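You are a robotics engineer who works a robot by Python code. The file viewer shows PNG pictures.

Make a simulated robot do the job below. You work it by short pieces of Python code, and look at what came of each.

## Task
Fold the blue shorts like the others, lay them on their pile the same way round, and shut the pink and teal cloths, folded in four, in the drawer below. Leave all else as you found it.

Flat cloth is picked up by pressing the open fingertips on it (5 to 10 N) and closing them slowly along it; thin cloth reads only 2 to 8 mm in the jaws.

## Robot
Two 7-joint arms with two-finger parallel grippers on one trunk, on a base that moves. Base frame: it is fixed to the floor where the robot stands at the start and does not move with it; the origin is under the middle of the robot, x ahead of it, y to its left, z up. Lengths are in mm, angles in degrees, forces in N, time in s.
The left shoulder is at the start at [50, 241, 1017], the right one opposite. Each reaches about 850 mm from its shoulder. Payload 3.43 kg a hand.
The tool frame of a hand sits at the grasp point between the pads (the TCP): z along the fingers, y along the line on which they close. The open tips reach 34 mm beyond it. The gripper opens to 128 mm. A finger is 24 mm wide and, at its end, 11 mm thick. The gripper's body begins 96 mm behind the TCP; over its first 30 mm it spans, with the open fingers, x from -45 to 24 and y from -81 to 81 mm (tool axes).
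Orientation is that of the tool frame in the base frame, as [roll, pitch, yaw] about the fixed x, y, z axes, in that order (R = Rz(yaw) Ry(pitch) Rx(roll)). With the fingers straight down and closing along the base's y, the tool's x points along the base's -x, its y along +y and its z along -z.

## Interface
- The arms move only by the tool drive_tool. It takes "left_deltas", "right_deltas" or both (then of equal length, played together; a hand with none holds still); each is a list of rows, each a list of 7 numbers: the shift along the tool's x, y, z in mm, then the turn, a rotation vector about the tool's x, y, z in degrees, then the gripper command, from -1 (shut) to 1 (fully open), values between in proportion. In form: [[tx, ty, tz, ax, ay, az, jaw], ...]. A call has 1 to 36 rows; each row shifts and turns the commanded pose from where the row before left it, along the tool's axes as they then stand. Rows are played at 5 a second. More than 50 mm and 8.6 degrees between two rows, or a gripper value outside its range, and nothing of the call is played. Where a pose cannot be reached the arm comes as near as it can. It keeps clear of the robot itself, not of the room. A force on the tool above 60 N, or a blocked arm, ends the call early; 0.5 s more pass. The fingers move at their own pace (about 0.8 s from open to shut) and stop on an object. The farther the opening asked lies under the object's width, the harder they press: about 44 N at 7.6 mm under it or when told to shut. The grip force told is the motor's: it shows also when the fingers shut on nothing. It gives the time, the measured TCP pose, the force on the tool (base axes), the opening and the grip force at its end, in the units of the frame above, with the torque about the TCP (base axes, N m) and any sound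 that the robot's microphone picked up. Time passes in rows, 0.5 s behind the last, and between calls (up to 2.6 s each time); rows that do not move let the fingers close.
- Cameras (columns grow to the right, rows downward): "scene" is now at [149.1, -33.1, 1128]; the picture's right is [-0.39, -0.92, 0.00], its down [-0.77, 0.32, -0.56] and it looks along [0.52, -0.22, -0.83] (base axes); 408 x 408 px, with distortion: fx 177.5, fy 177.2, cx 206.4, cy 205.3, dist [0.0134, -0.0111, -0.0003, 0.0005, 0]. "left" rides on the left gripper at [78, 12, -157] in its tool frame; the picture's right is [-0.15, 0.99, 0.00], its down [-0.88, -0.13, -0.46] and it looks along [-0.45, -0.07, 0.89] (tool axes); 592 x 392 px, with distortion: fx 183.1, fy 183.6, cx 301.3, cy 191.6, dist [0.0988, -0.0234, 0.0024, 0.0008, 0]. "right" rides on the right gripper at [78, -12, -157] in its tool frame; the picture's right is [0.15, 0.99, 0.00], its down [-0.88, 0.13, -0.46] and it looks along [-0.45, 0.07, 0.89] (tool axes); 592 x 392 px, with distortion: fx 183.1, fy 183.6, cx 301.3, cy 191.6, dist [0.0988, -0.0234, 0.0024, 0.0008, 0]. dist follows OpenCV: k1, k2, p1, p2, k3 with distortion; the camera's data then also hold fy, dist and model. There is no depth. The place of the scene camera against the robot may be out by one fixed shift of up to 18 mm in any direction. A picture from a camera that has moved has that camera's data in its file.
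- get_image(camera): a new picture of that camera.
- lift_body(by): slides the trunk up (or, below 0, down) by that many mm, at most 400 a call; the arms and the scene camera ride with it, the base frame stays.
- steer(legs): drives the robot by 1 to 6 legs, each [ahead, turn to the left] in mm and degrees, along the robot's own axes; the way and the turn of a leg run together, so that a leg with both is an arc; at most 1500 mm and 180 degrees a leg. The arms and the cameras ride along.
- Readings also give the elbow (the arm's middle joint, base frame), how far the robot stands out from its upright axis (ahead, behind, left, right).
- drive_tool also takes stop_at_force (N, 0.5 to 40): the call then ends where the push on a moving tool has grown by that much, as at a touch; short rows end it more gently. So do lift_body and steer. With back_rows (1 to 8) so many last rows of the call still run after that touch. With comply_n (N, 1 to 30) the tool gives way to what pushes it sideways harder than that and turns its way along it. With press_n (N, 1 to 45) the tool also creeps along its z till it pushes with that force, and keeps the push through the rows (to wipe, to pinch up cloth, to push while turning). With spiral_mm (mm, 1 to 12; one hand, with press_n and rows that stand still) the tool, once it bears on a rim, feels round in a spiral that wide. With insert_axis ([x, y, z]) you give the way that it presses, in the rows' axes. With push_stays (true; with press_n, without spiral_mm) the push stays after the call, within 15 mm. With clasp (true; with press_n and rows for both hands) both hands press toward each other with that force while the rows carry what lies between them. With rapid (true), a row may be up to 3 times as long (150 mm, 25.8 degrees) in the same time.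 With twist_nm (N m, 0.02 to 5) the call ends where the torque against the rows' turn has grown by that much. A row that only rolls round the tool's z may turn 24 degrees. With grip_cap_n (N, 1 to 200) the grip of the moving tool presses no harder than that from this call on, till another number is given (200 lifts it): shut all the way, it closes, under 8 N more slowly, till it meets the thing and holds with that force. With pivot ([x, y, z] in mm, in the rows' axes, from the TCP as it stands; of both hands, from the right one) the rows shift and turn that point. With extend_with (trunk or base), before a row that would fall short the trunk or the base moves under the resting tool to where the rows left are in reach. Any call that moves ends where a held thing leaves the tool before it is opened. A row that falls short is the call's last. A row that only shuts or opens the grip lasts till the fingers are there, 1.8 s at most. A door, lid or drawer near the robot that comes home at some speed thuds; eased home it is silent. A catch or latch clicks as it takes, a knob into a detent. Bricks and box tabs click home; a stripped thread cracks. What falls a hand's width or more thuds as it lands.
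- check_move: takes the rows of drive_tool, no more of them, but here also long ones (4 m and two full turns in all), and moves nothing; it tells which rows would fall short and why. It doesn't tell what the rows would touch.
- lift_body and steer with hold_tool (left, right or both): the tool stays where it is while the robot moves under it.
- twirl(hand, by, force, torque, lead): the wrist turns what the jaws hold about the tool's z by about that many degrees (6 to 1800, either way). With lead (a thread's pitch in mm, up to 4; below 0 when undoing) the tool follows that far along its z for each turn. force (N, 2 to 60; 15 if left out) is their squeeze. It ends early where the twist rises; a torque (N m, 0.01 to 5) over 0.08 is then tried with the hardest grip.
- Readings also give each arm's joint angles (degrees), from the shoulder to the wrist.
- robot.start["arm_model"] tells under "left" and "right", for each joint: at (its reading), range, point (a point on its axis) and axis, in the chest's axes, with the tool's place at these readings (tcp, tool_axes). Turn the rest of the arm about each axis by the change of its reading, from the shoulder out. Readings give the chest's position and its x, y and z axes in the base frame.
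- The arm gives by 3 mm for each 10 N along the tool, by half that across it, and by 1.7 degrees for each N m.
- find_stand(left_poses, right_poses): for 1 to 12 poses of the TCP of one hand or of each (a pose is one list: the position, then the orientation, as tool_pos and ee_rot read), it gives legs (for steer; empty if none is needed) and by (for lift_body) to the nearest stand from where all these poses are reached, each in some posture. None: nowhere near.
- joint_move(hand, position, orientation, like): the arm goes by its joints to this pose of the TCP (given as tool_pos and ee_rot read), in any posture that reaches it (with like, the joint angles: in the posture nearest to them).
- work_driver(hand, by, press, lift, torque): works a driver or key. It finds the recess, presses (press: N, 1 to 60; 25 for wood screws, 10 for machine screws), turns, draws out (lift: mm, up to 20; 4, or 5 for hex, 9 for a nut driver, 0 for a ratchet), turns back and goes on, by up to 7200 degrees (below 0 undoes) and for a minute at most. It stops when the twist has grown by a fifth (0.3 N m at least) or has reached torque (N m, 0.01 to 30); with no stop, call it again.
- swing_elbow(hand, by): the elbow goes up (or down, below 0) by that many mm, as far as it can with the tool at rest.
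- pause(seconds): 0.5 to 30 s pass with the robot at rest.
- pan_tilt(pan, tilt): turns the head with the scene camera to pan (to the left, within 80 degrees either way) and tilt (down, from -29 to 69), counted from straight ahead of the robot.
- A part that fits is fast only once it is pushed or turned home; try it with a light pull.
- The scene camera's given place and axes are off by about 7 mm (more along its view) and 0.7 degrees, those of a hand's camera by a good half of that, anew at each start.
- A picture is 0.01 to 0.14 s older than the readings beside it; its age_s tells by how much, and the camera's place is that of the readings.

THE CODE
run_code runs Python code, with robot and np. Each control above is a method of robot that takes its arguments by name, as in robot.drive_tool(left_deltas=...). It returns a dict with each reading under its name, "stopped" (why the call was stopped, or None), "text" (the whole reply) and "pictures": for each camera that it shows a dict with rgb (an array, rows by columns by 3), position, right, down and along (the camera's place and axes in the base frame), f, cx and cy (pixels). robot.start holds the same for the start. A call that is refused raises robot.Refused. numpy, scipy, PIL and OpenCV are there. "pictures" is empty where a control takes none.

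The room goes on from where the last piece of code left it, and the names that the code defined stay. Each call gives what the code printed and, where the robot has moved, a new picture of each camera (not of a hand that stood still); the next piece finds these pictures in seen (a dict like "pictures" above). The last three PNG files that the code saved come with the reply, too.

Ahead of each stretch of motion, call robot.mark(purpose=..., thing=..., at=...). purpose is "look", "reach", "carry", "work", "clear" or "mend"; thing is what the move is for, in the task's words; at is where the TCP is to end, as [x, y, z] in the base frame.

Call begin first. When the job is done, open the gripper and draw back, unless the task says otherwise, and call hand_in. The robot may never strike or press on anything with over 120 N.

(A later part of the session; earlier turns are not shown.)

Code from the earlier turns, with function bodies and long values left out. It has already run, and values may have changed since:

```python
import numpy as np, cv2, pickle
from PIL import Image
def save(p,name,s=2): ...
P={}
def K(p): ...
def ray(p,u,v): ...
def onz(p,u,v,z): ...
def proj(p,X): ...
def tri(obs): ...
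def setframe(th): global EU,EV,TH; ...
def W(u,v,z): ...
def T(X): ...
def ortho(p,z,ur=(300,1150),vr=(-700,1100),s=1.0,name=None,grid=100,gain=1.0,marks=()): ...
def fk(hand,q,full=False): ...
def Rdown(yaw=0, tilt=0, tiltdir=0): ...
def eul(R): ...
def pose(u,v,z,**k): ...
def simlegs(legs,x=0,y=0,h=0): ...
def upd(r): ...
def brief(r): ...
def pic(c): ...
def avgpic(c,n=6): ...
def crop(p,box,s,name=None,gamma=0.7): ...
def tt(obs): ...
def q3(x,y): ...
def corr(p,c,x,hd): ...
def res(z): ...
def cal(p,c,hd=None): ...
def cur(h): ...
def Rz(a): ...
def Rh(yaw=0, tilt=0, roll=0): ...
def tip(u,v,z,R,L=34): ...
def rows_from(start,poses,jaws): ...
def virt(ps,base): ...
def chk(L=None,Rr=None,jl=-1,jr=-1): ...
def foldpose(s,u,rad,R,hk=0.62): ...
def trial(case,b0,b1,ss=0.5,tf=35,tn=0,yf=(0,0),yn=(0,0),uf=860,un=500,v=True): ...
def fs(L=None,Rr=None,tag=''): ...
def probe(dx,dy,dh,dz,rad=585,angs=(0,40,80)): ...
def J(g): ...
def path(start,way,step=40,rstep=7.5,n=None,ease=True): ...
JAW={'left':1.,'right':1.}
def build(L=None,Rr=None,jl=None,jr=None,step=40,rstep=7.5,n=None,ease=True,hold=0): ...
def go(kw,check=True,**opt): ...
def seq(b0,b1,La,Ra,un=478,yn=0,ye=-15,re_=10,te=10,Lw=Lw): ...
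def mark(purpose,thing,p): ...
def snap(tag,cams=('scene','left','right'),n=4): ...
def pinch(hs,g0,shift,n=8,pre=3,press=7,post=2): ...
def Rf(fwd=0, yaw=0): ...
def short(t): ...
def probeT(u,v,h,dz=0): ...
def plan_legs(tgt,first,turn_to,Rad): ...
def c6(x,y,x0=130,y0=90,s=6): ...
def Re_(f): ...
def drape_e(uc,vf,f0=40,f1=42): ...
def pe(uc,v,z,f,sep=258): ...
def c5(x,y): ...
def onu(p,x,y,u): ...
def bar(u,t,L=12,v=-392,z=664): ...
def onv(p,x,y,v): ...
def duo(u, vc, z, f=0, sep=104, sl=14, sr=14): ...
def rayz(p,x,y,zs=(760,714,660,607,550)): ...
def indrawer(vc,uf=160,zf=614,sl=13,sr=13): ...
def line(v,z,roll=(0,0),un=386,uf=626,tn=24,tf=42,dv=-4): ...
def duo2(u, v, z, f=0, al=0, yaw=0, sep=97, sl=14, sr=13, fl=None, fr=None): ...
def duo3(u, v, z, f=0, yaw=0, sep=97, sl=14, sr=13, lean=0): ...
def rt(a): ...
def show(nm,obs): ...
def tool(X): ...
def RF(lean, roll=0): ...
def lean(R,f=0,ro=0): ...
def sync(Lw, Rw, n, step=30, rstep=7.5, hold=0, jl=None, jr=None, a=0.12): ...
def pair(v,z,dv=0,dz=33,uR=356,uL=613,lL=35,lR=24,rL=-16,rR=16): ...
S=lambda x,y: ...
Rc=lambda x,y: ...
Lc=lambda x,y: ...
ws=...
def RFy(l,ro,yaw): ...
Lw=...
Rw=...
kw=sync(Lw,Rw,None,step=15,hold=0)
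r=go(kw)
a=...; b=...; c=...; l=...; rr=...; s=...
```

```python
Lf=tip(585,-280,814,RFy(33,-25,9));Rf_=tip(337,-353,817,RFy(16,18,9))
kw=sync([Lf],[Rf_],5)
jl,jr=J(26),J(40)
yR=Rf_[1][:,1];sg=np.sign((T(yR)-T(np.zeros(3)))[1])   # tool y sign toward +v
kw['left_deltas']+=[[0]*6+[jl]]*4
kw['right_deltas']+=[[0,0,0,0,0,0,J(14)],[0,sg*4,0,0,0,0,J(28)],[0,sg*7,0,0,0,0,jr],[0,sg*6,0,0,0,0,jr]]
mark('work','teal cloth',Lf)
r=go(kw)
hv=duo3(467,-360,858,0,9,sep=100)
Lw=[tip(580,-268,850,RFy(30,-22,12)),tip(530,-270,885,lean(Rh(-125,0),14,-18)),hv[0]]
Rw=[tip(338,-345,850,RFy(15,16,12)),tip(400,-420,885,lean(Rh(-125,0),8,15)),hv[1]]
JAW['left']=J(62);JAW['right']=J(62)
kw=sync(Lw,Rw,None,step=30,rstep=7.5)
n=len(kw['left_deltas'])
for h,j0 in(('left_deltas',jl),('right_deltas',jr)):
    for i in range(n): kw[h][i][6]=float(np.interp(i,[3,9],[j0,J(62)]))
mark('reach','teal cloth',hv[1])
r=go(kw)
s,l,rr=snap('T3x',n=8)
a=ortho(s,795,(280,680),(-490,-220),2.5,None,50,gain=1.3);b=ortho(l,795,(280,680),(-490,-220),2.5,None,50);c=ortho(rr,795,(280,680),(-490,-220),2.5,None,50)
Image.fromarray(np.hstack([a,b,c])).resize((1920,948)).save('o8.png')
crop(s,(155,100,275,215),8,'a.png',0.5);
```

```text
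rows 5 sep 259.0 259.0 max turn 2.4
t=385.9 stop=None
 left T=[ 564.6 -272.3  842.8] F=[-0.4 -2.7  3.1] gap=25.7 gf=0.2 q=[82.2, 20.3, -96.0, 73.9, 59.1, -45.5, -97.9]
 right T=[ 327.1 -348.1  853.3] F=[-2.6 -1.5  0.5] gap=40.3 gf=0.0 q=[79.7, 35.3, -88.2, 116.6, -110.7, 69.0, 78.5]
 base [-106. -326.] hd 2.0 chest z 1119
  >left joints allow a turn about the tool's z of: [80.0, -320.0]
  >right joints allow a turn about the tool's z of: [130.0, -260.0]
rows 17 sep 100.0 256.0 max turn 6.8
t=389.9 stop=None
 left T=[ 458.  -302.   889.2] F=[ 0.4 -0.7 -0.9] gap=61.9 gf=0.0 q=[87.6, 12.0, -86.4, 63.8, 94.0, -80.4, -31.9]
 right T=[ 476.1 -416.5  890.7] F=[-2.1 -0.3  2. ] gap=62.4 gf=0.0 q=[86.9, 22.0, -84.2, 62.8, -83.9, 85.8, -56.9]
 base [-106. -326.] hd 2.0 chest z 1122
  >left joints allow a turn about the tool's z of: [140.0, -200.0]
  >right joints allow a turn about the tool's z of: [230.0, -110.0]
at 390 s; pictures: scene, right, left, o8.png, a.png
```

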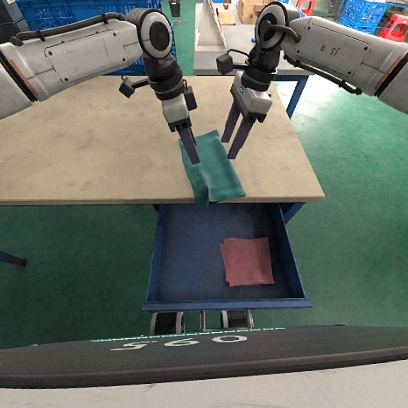

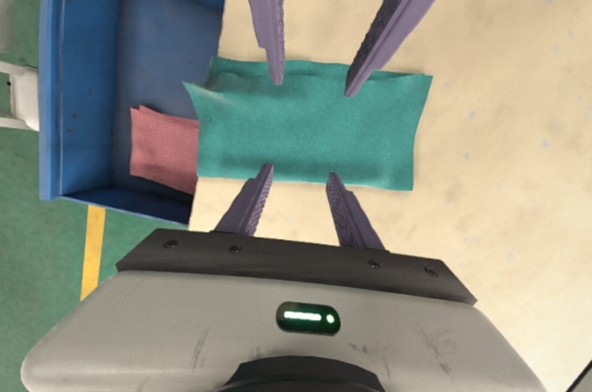

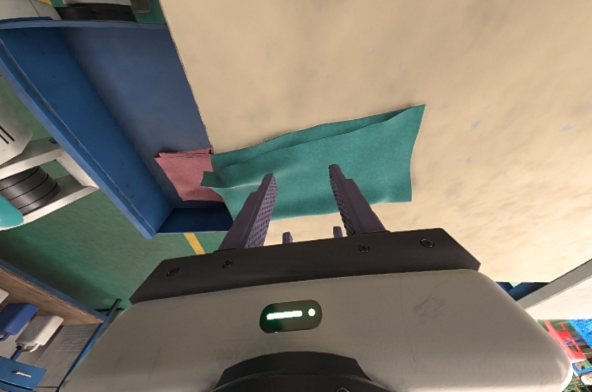

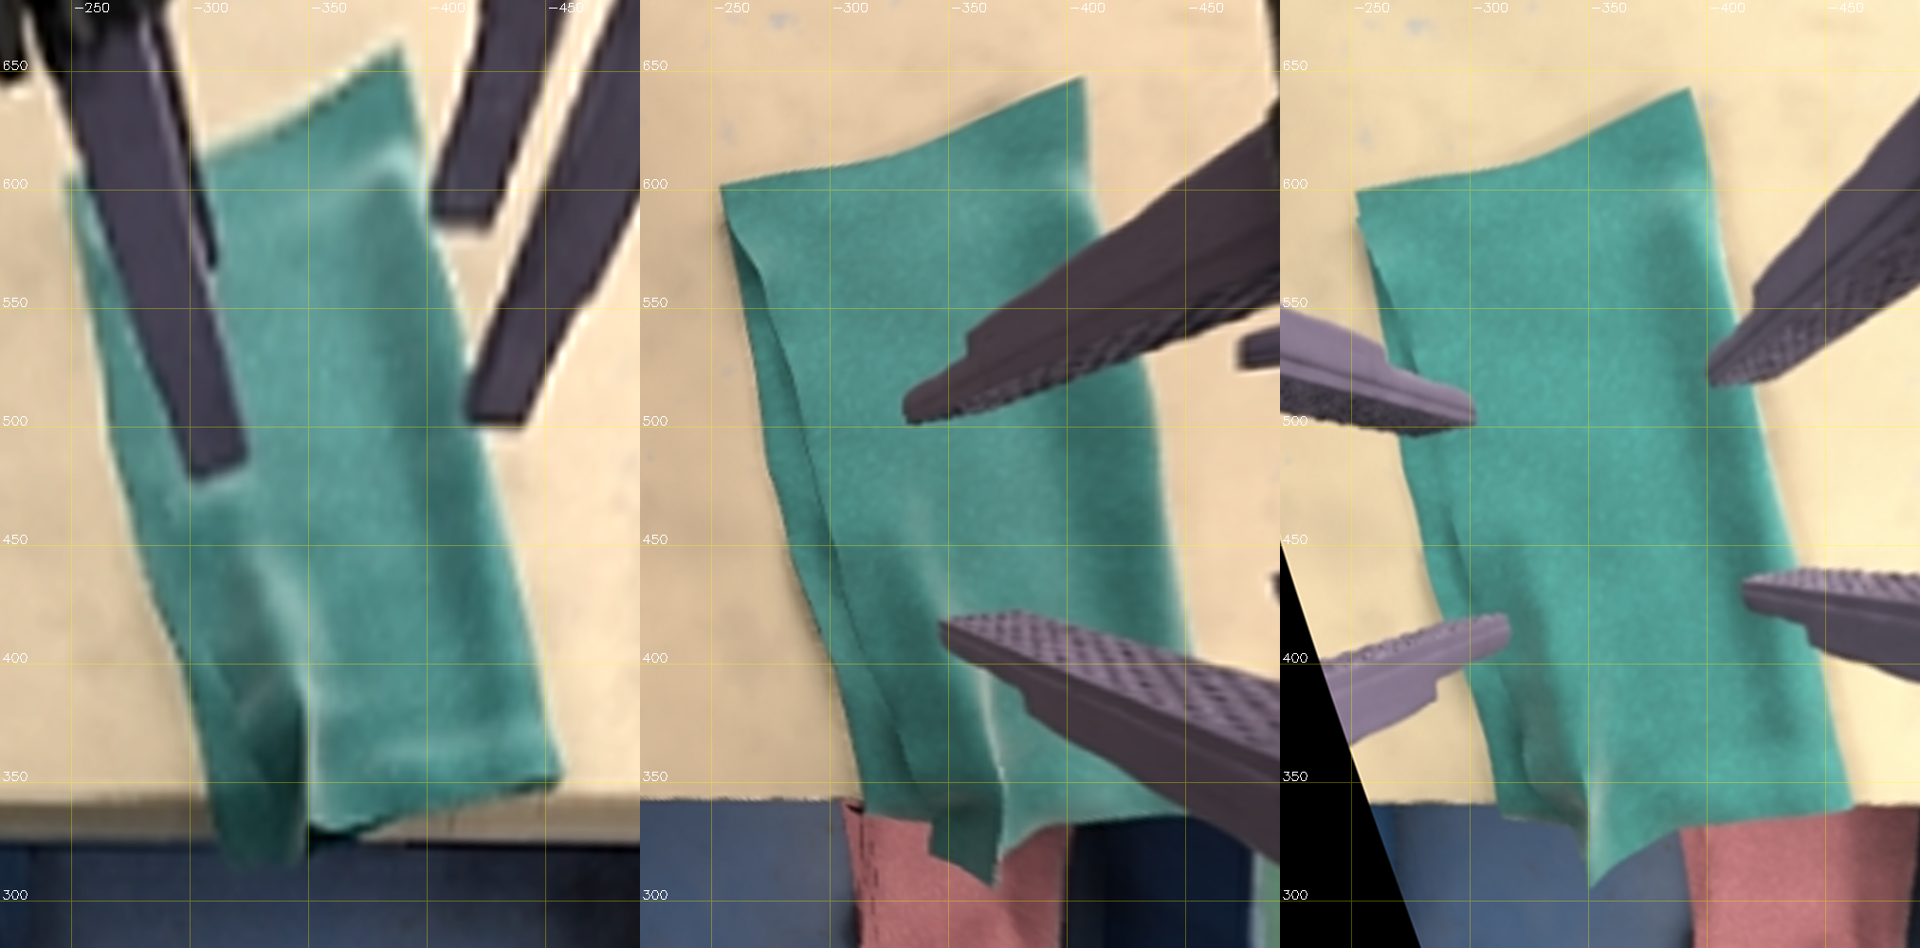

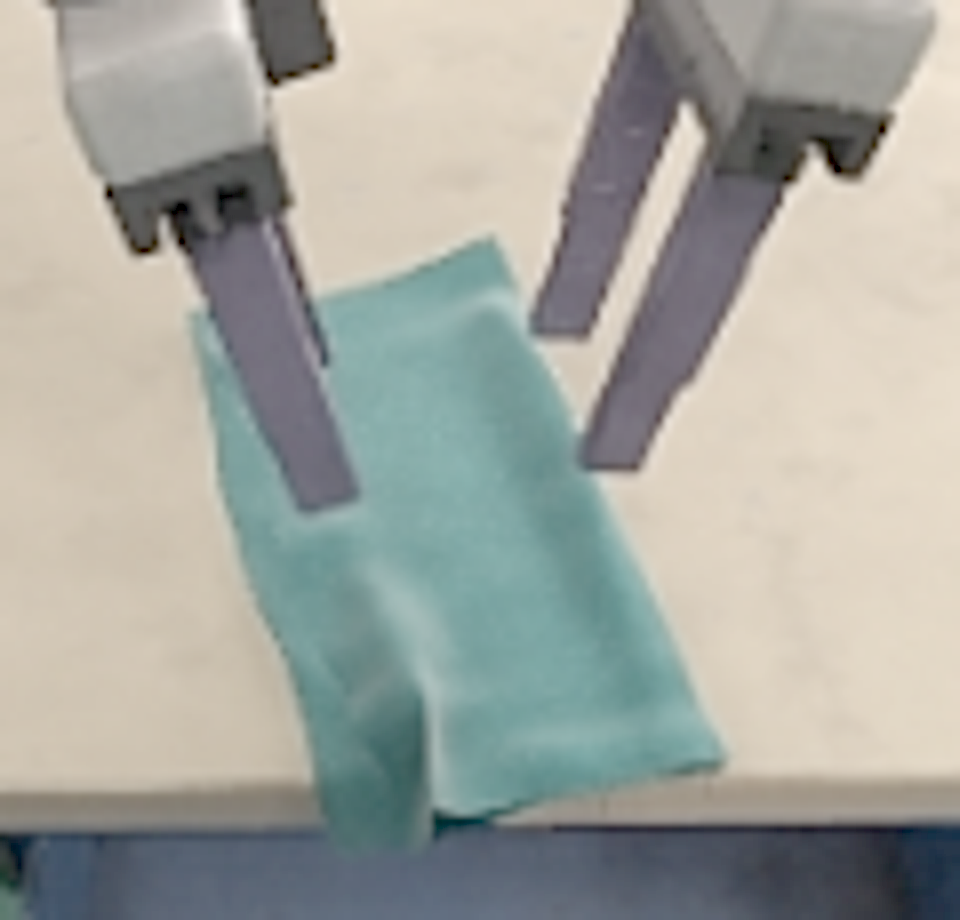

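```python
crop(rr,(170,40,450,210),5,'a.png',1.0);crop(l,(190,90,440,235),5,'b.png',0.8)
# pink's grip for comparison, from stored pictures
Image.fromarray(np.hstack([crop(P[t],(280,160,325,245),8,None,0.8) for t in ('l37','r37','l39','r39','lT2c','rT2c')])).save('c.png')
```

```text
at 390 s; pictures: a.png, b.png
```

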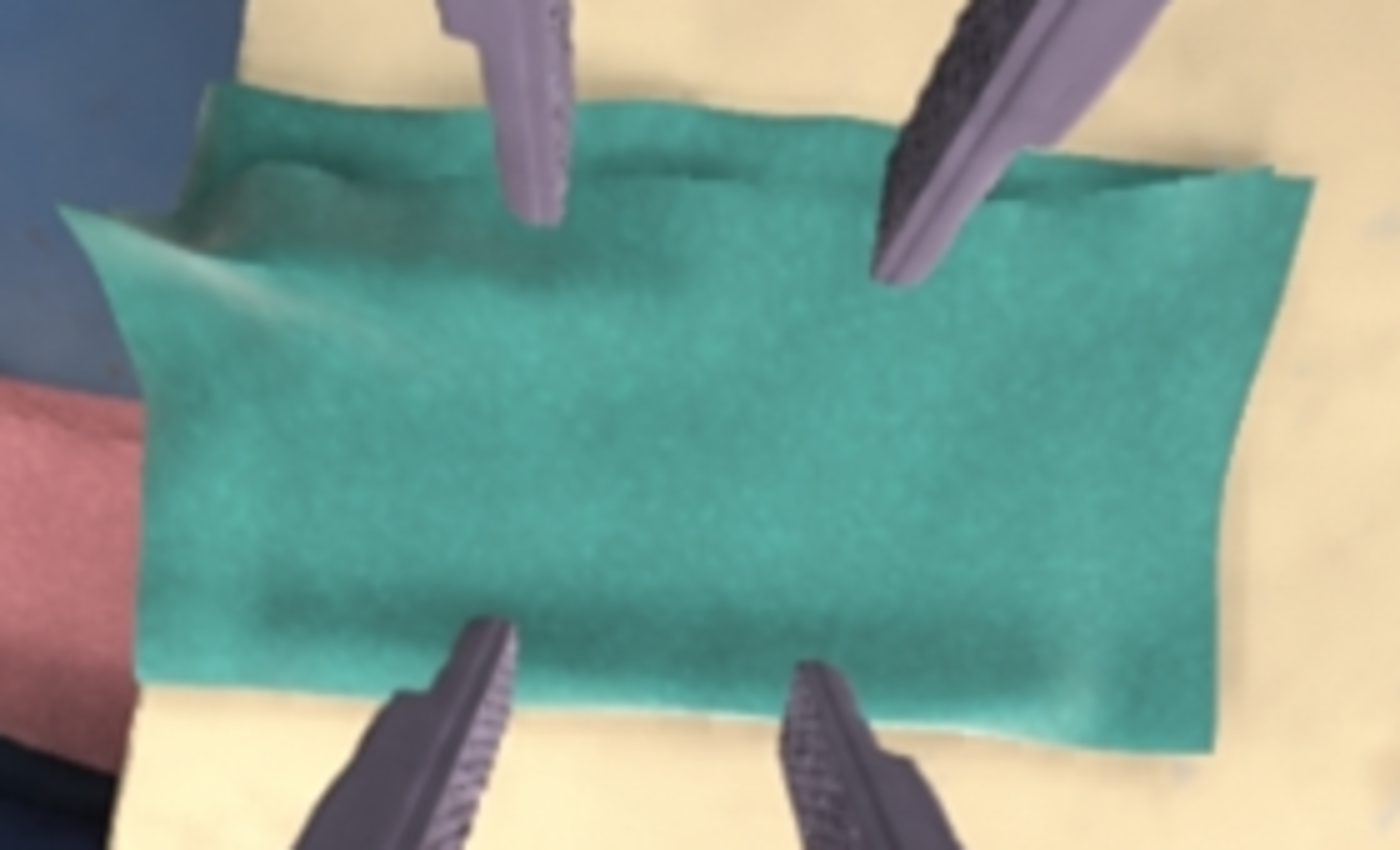

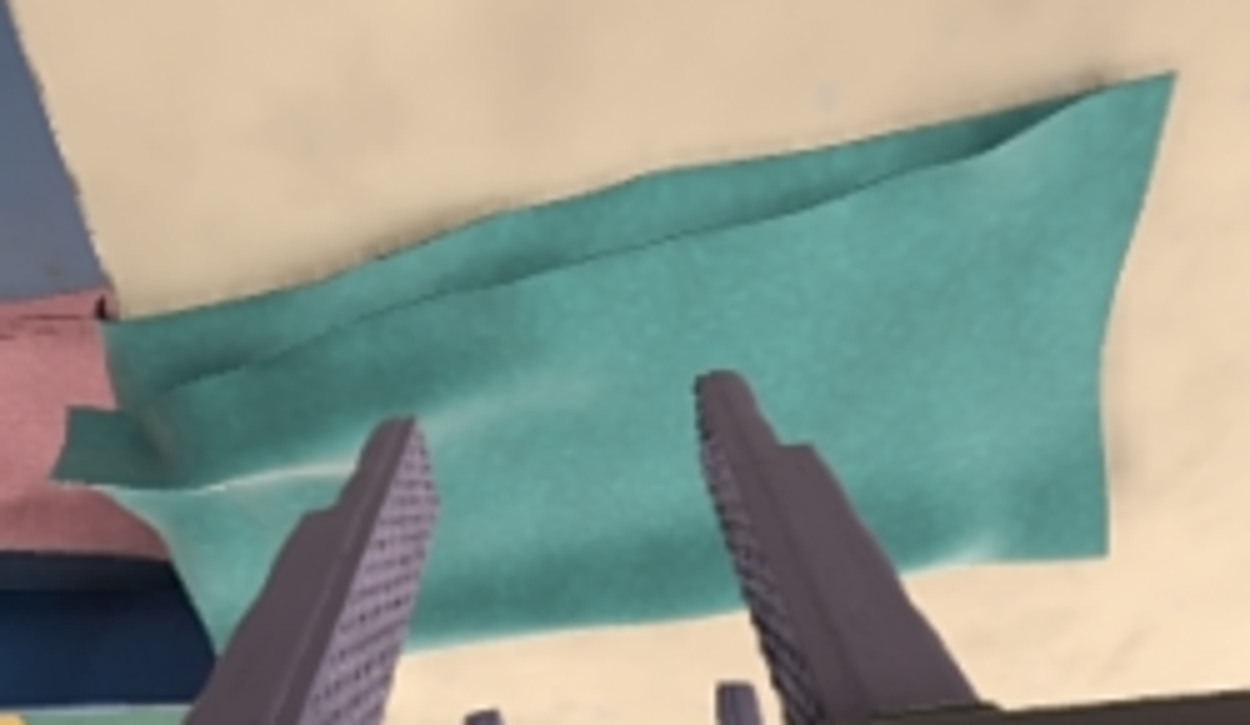

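```python
Rc=lambda x,y:(rr,*c6(x,y,170,40,5));Lc=lambda x,y:(l,*c6(x,y,190,90,5));S=lambda x,y:(s,*c6(x,y,155,100,8))
print('far open',tt([Rc(1315,180),Lc(1177,71)]),tt([Rc(1315,180),Lc(1177,71),S(190,314)]))
print('far fold',tt([Rc(1215,753),Lc(1109,554)]),tt([Rc(1215,753),Lc(1109,554),S(492,233)]))
print('near fold',tt([Rc(137,683),S(727,762)]))
print('near crimp',tt([Rc(57,203),Lc(50,480)]))
print('top near corner',tt([Lc(66,406),S(420,850)]))
print('bottom near corner',T(onu(*S(335,852),325)),T(onu(*S(335,852),335)))
print('bottom edge',[T(onz(*Lc(x,y),794)).round(0)[:2].tolist() for x,y in((120,320),(300,287),(490,215),(650,173),(900,132),(1100,88))])
print('top edge',[T(onz(*Lc(x,y),799)).round(0)[:2].tolist() for x,y in((170,390),(350,322),(500,282),(650,243),(820,203),(990,152))])
print('top edge r',[T(onz(*Rc(x,y),799)).round(0)[:2].tolist() for x,y in((400,182),(620,175),(740,182),(1010,203))])
print('fold r',[T(onz(*Rc(x,y),803)).round(0)[:2].tolist() for x,y in((200,686),(400,693),(650,710),(900,726),(1100,750))])
```

```text
far open (array([ 599.1, -252.7,  797.6]), [[0.9, -0.0], [-1.0, 0.0]]) (array([ 598.7, -251.4,  798.1]), [[1.5, -1.5], [-0.5, -1.2], [0.7, 0.0]])
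far fold (array([ 634.7, -391.4,  809.4]), [[0.6, 0.1], [-0.6, -0.1]]) (array([ 632. , -388.1,  813.9]), [[1.9, -1.9], [-0.1, 0.3], [0.8, 0.3]])
near fold (array([ 344.4, -456.4,  805. ]), [[0.6, -1.8], [0.9, -0.2]])
near crimp (array([ 318.5, -352.5,  815.9]), [[0.9, 0.4], [-0.7, 0.2]])
top near corner (array([ 317.3, -344.6,  791.3]), [[0.2, 0.2], [-0.1, 0.1]])
bottom near corner [  91.08394551 -443.20170901  778.8       ] [  99.68304408 -448.34131052  762.8       ]
bottom edge [[342.0, -315.0], [392.0, -305.0], [443.0, -285.0], [484.0, -274.0], [543.0, -265.0], [587.0, -257.0]]
top edge [[351.0, -334.0], [404.0, -312.0], [445.0, -301.0], [484.0, -290.0], [526.0, -280.0], [564.0, -269.0]]
top edge r [[383.0, -320.0], [433.0, -301.0], [462.0, -294.0], [528.0, -279.0]]
fold r [[359.0, -456.0], [410.0, -442.0], [479.0, -426.0], [550.0, -410.0], [607.0, -400.0]]
at 390 s; pictures: none, as the robot has not moved
```

View /workdir/runs/start0/c.png

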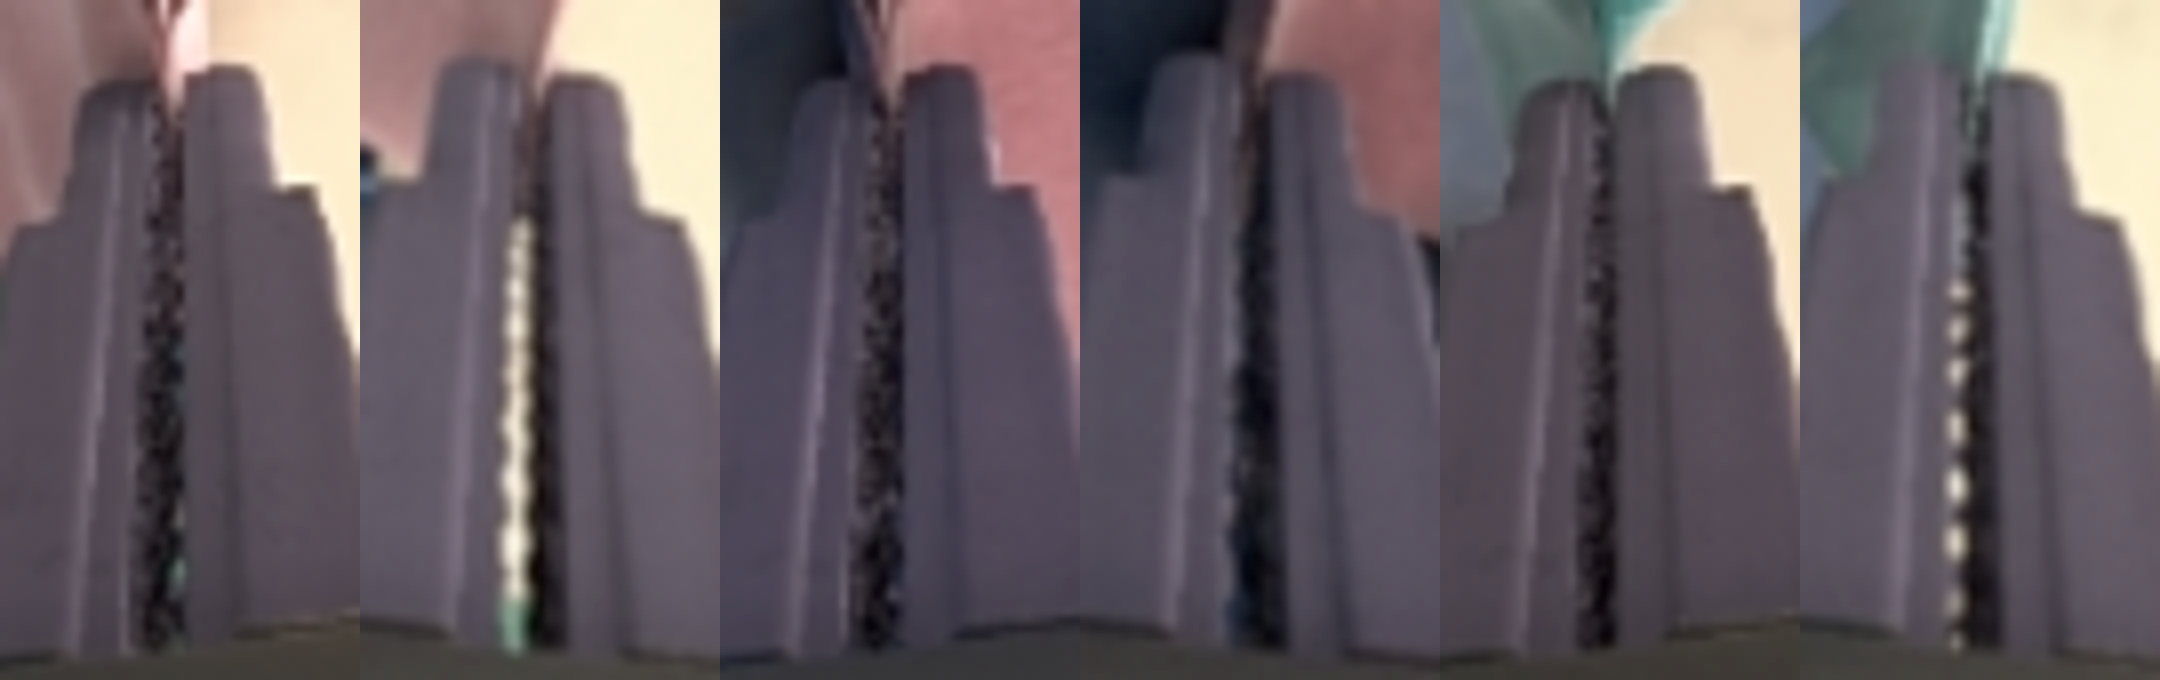

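```python
w=duo3(472,-353.2,809,0,14,sep=104)
print([T(p[0]+34*p[1][:,2]).round(1) for p in w])
mark('reach','teal cloth',w[1])
r=go(build([w[0]],[w[1]],jl=J(60),jr=J(60),step=20))
if r is not None:
    print('bias',[round(-float(np.dot(r[h+'_contact_force'],cur(h)[1][:,2])),1) for h in('left','right')])
    r=pinch(['left','right'],{'left':60,'right':60},{'left':0,'right':0},pre=3,n=12,press=10,post=5)
s,l,rr=snap('T3y')
Image.fromarray(np.vstack([crop(l,(160,100,460,260),4),crop(rr,(160,20,460,250),4)])).save('h.png')
```

```text
[array([ 459.4, -302.7,  809. ]), array([ 484.6, -403.7,  809. ])]
t=391.2 stop=None
 left T=[ 457.2 -294.7  841.5] F=[-1.  -0.4 -0.2] gap=58.8 gf=0.1 q=[84.5, 14.5, -89.9, 67.5, 91.3, -73.7, -25.5]
 right T=[ 486.1 -411.2  842.5] F=[-3.9  1.3  0.8] gap=59.3 gf=0.0 q=[83.0, 18.1, -85.1, 55.3, -84.9, 83.0, -66.0]
 base [-106. -326.] hd 2.0 chest z 1118
  >left joints allow a turn about the tool's z of: [140.0, -200.0]
  >right joints allow a turn about the tool's z of: [240.0, -100.0]
bias [-0.2, 0.3]
t=402.6 stop=None
 left T=[ 457.4 -298.7  837.5] F=[-1.3 -1.5 10.2] gap=8.3 gf=40.6 q=[83.6, 13.6, -89.4, 65.9, 91.3, -73.6, -26.5]
 right T=[ 486.2 -407.3  838.3] F=[-2.6  1.7 10.6] gap=6.6 gf=12.1 q=[82.4, 17.6, -85.1, 54.7, -85.1, 82.2, -66.2]
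 base [-106. -326.] hd 2.0 chest z 1118
  >left joints allow a turn about the tool's z of: [140.0, -200.0]
  >right joints allow a turn about the tool's z of: [240.0, -100.0]
at 403 s; pictures: scene, right, left, h.png
```

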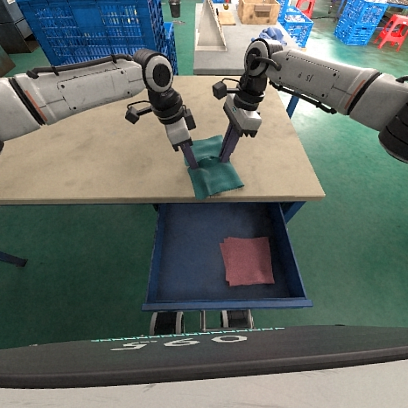

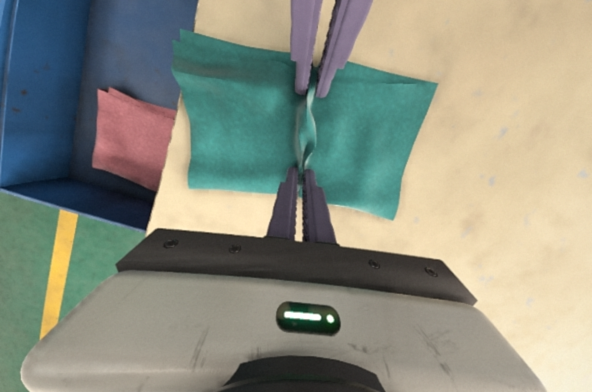

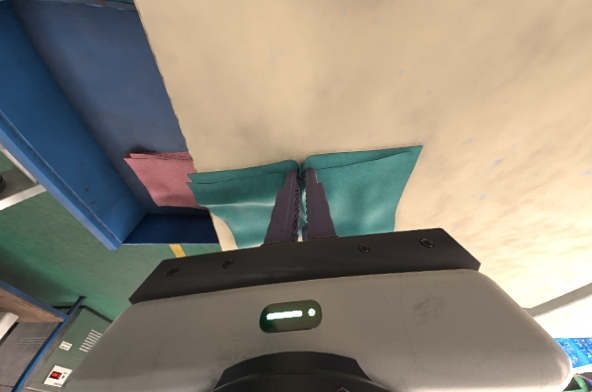

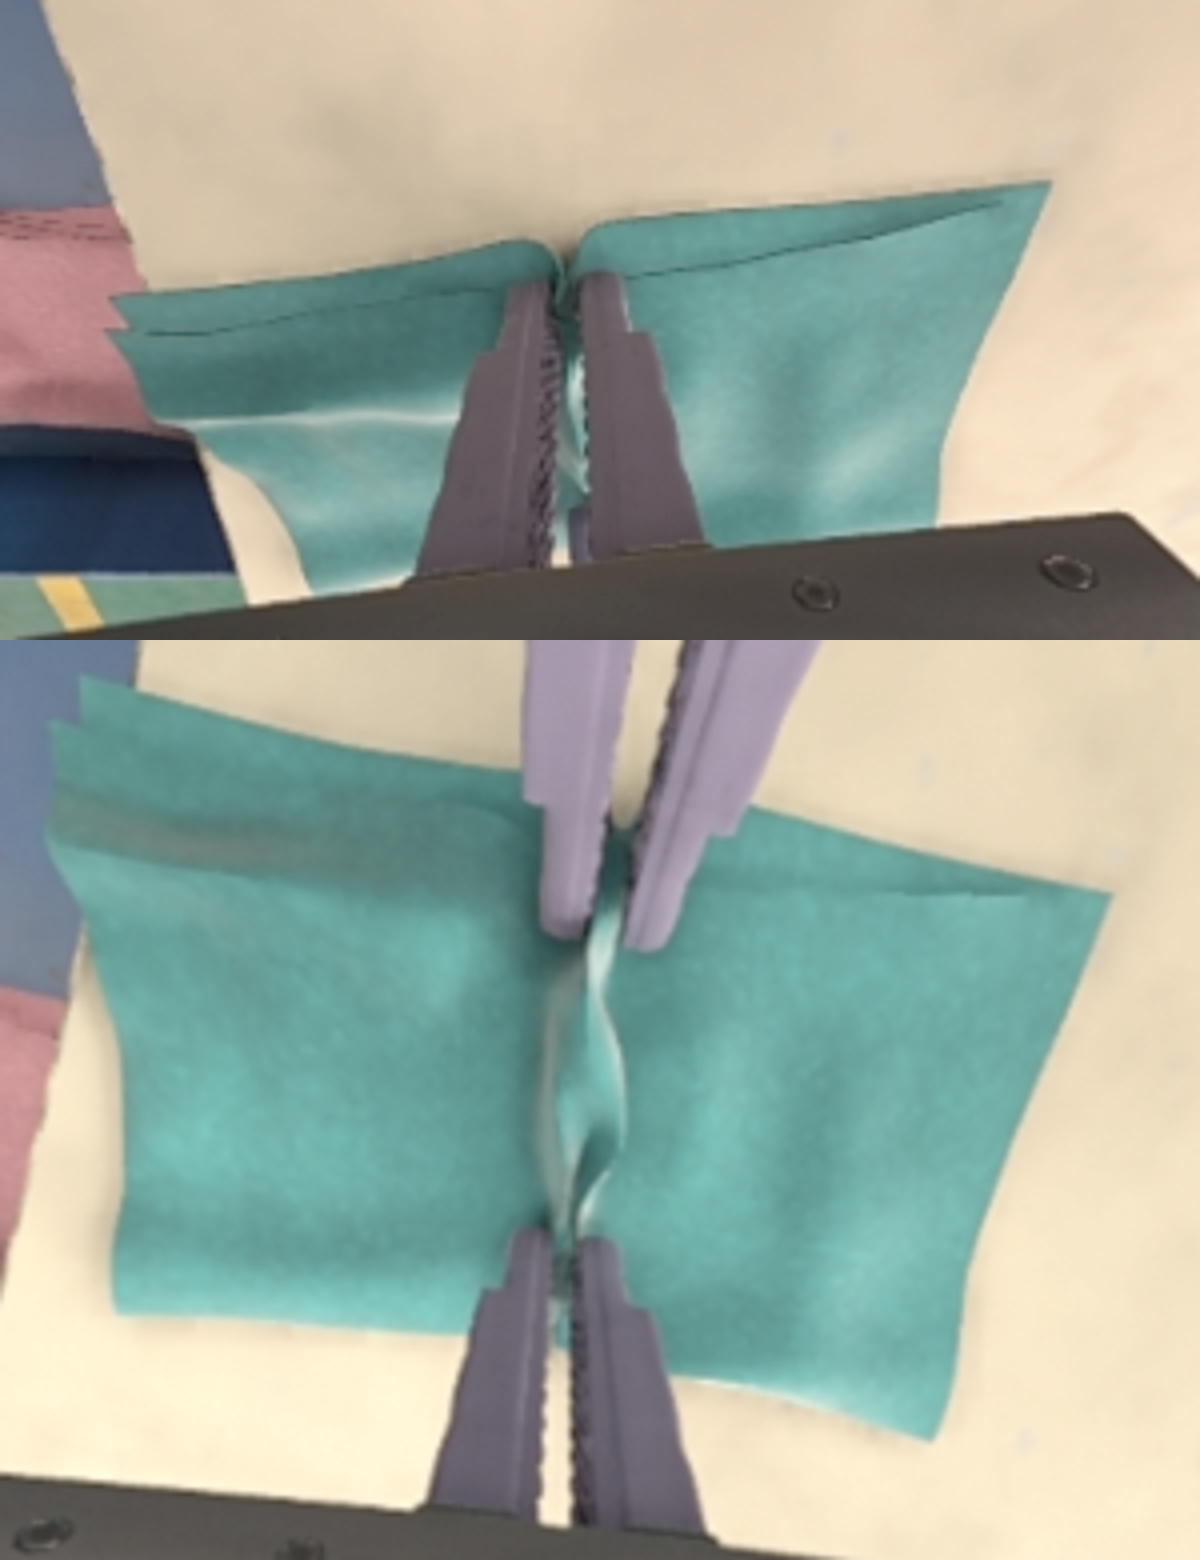

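```python
tl=T(cur('left')[0]+34*cur('left')[1][:,2]);tr=T(cur('right')[0]+34*cur('right')[1][:,2]);print(tl.round(1),tr.round(1),np.linalg.norm(tl-tr).round(1))
cu,cv_=(tl+tr)[:2]/2
w=duo3(cu+2,cv_,872,1,13,sep=98)
mark('carry','teal cloth',duo(318,-298,955,16,sl=14,sr=13,sep=98)[1])
kw=build([w[0]],[w[1]],step=18)
for h in kw: kw[h]=[[0]*6+[-1]]*2+list(kw[h])
r=go(kw)
s,l,rr=snap('T3z')
Image.fromarray(np.vstack([crop(l,(160,80,460,260),4),crop(rr,(160,20,460,250),4)])).save('h.png')
crop(s,(155,100,275,215),8,'a.png',0.5);
```

```text
[ 459.5 -307.   804.6] [ 484.4 -399.6  805.2] 95.9
t=404.7 stop=None
 left T=[ 461.  -297.3  898.3] F=[-0.5 -1.2 -0.5] gap=8.3 gf=40.4 q=[88.8, 13.5, -86.1, 66.5, 92.9, -80.1, -26.4]
 right T=[ 485.9 -410.   898.9] F=[-2.3  0.6 -1.8] gap=6.0 gf=8.7 q=[88.0, 19.0, -83.4, 57.8, -83.6, 87.5, -62.9]
 base [-106. -326.] hd 2.0 chest z 1118
  >left joints allow a turn about the tool's z of: [140.0, -200.0]
  >right joints allow a turn about the tool's z of: [230.0, -110.0]
at 405 s; pictures: scene, right, left, h.png, a.png
```

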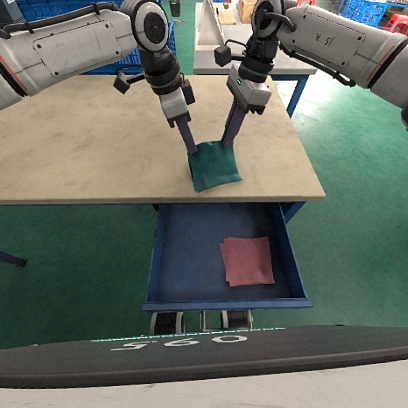

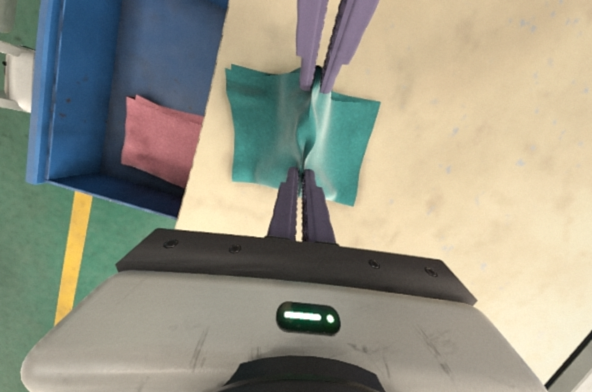

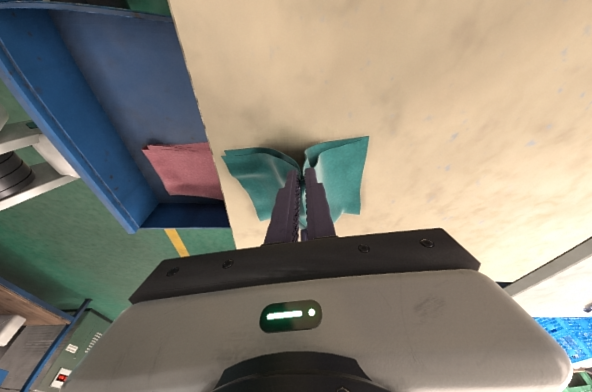

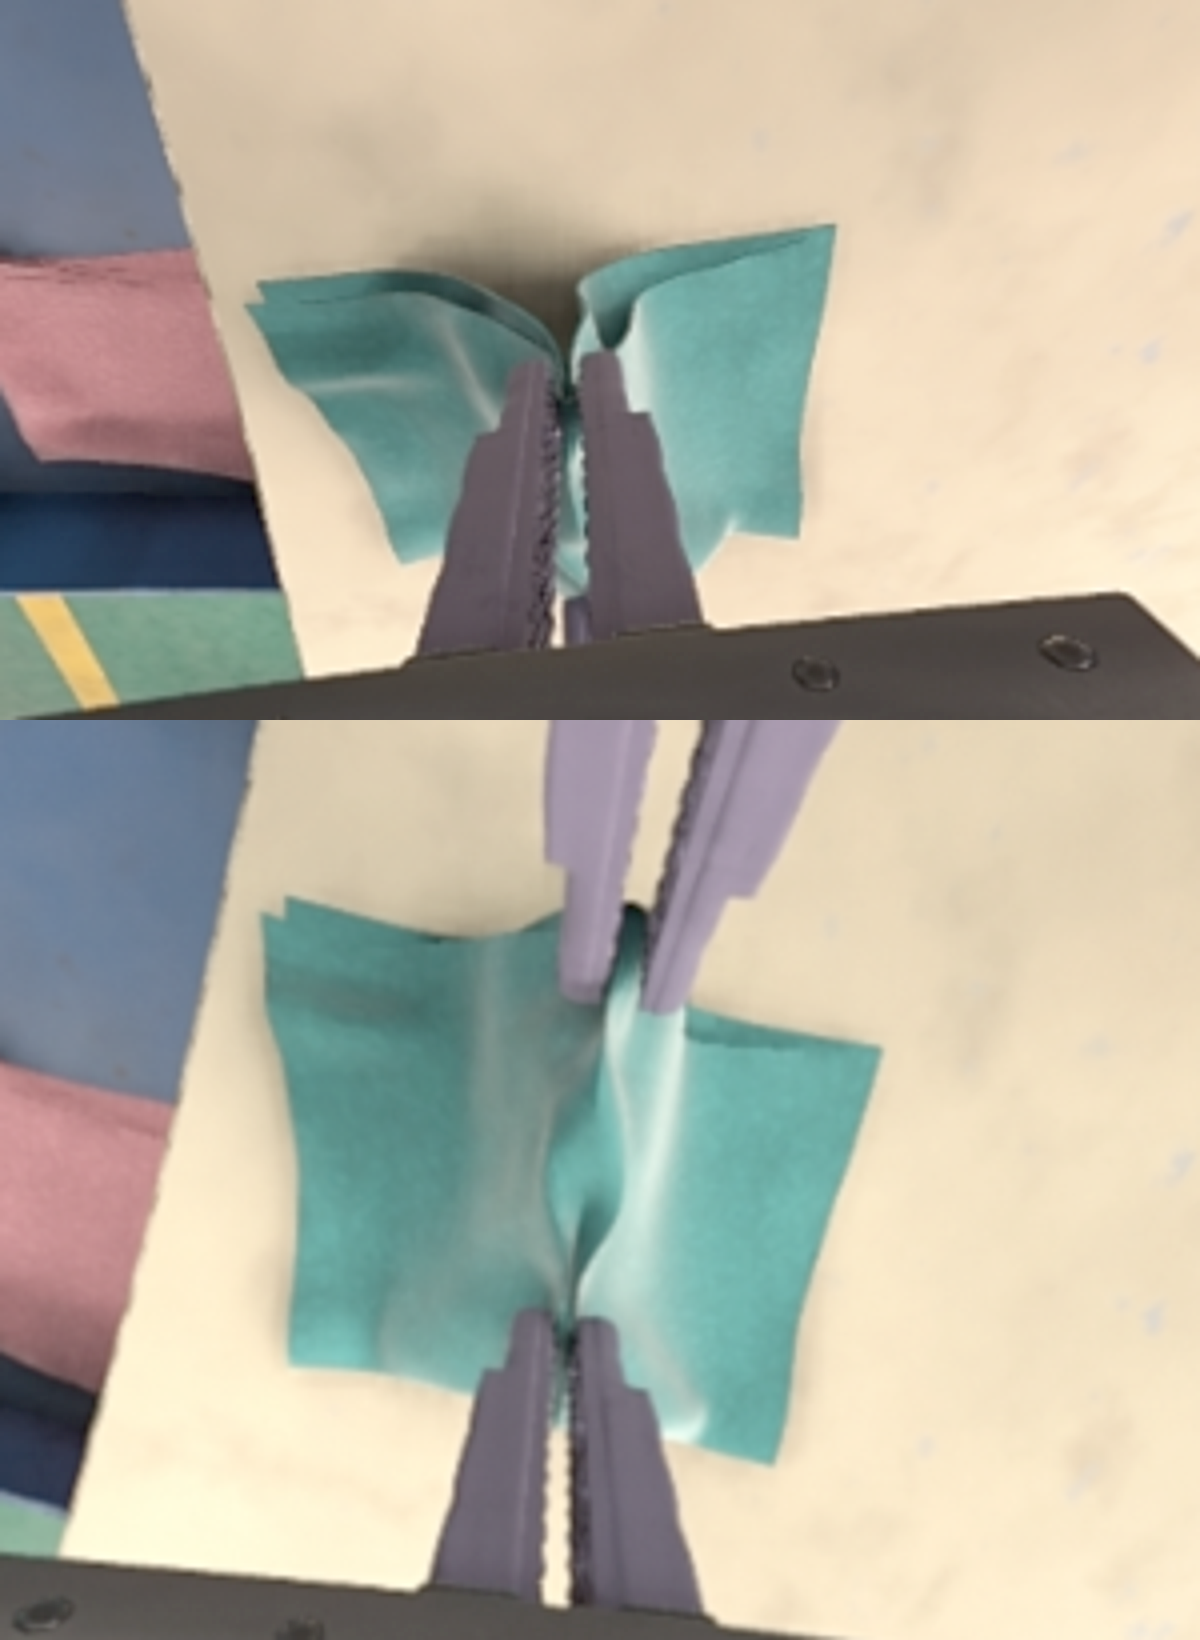

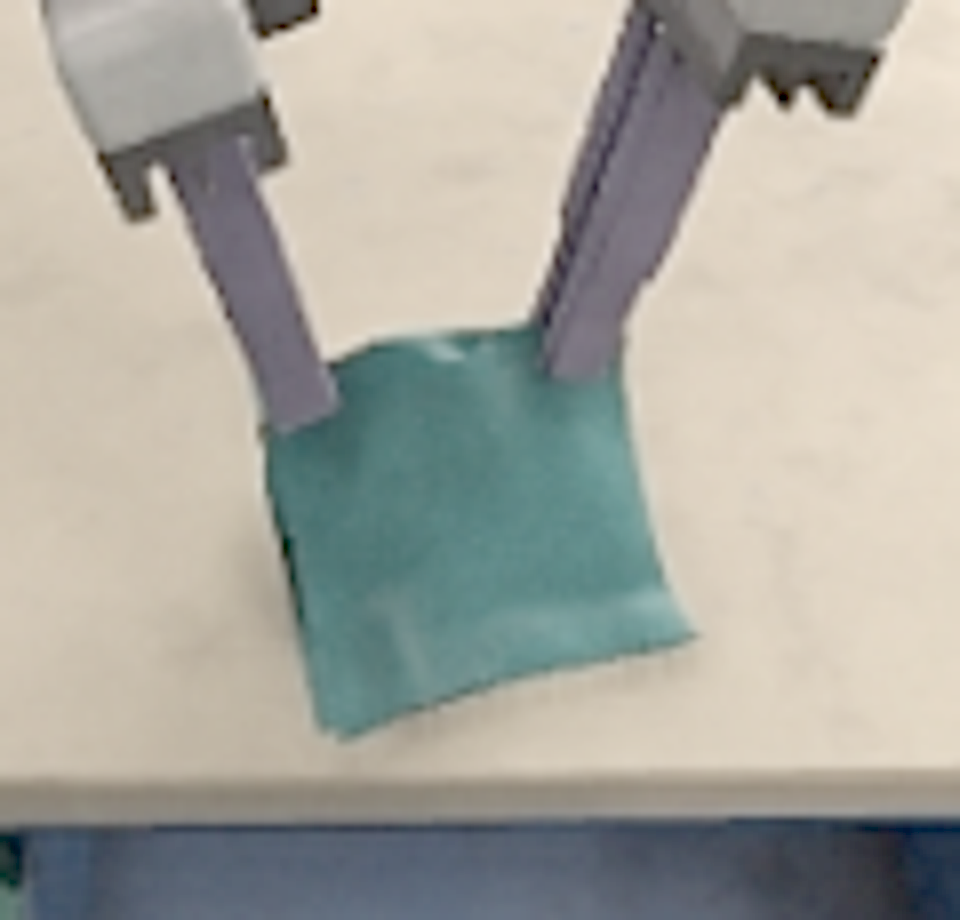

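```python
k=dict(sl=14,sr=13,sep=98);vc=-296
A=[duo3(468,-350,930,4,10,sep=98),duo3(425,-330,962,10,4,sep=98),duo(316,vc,950,16,**k)]
r=go(sync([a[0] for a in A],[a[1] for a in A],None,step=22,hold=1))
s,l,rr=snap('T4a')
crop(s,(130,130,240,230),8,'a.png',0.5)
Image.fromarray(np.vstack([crop(l,(200,60,400,250),4),crop(rr,(200,20,400,220),4)])).save('h.png')
```

```text
rows 16 sep 97.0 100.0 max turn 2.5
t=408.2 stop=None
 left T=[ 306.6 -238.2  980.5] F=[ 1.3 -1.8 -0.8] gap=8.3 gf=40.0 q=[97.9, 40.3, -81.9, 121.8, 89.0, -81.6, -11.0]
 right T=[ 307.2 -351.4  980.6] F=[-2.   1.1  0.2] gap=5.8 gf=8.7 q=[98.2, 31.1, -82.1, 118.9, -93.7, 84.1, -1.1]
 base [-106. -326.] hd 2.0 chest z 1118
  >left joints allow a turn about the tool's z of: [160.0, -180.0]
  >right joints allow a turn about the tool's z of: [170.0, -170.0]
at 409 s; pictures: scene, right, left, a.png, h.png
```

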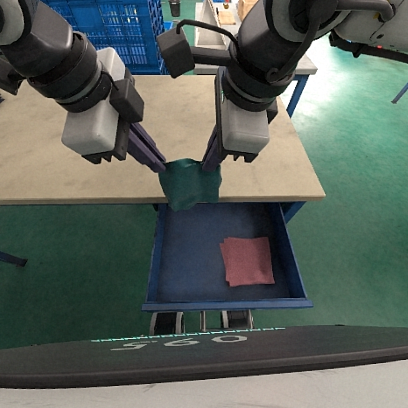

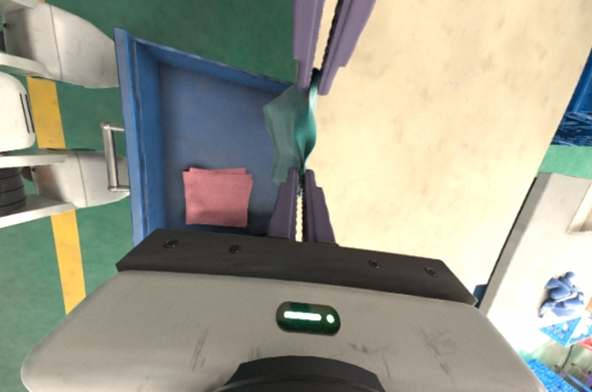

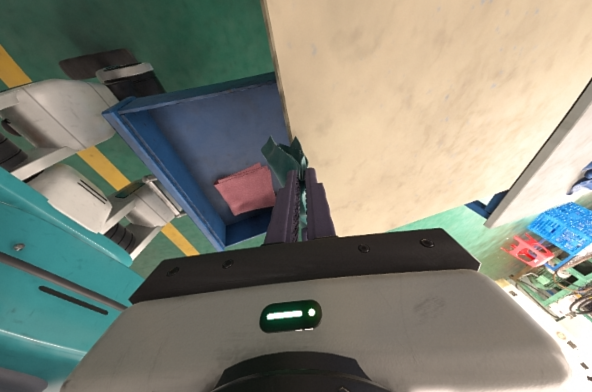

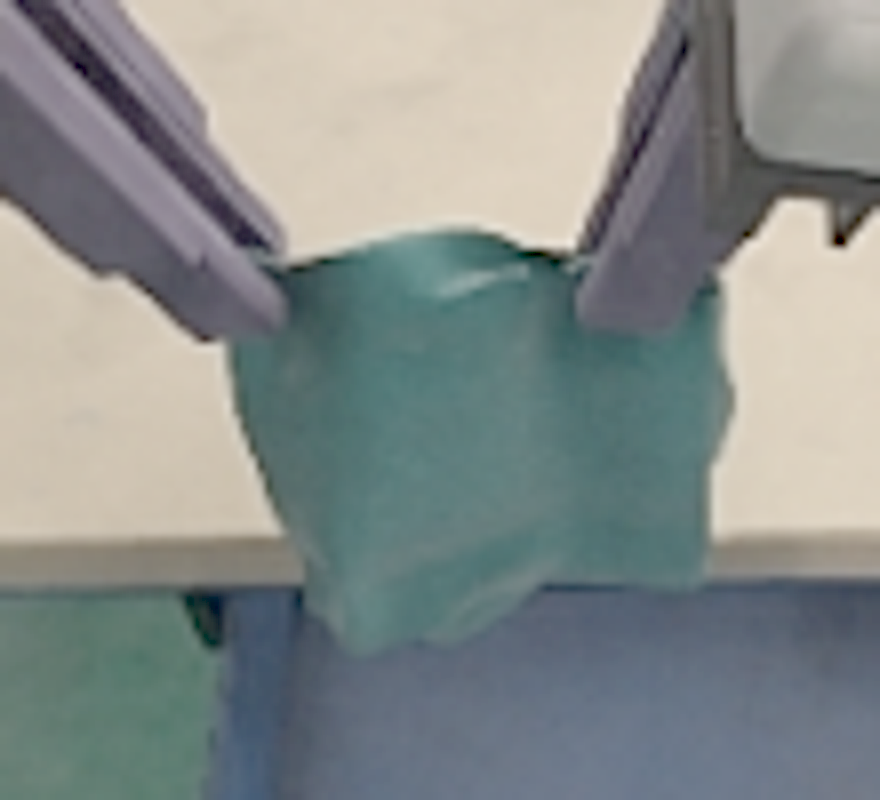

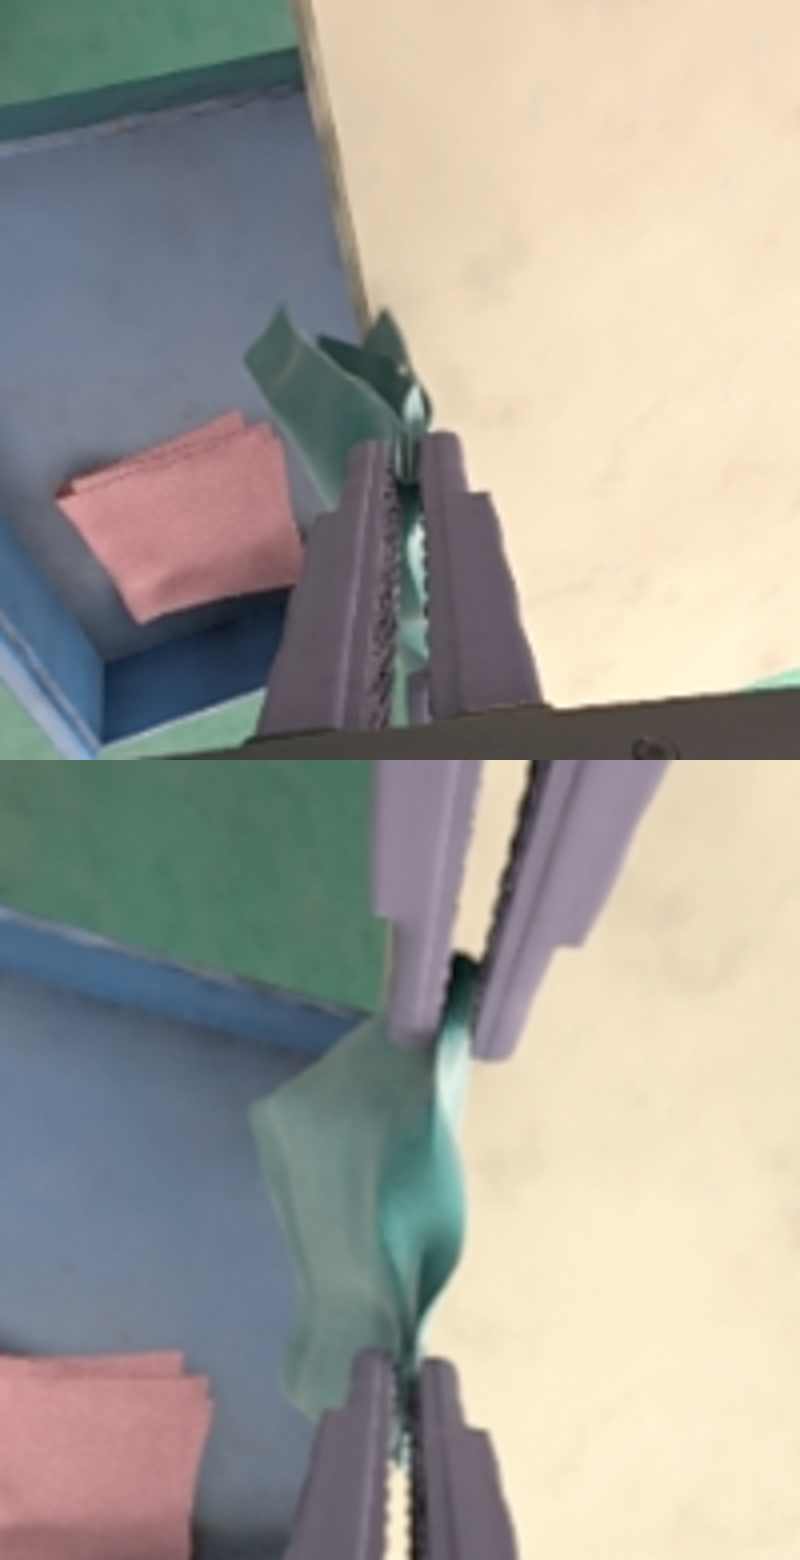

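```python
s,l,rr=snap('T4b',n=10)
crop(s,(150,150,230,220),11,'a.png',0.5);crop(l,(250,125,320,195),13,'b.png',0.7);crop(rr,(250,65,330,195),8,'c.png',1.0)
for nm,p in(('s',s),('l',l),('r',rr)): print(nm,T(p['position']).round(0))
```

```text
s [  55. -331. 1208.]
l [ 281. -125. 1113.]
r [ 249. -311. 1141.]
at 410 s; pictures: a.png, b.png, c.png
```

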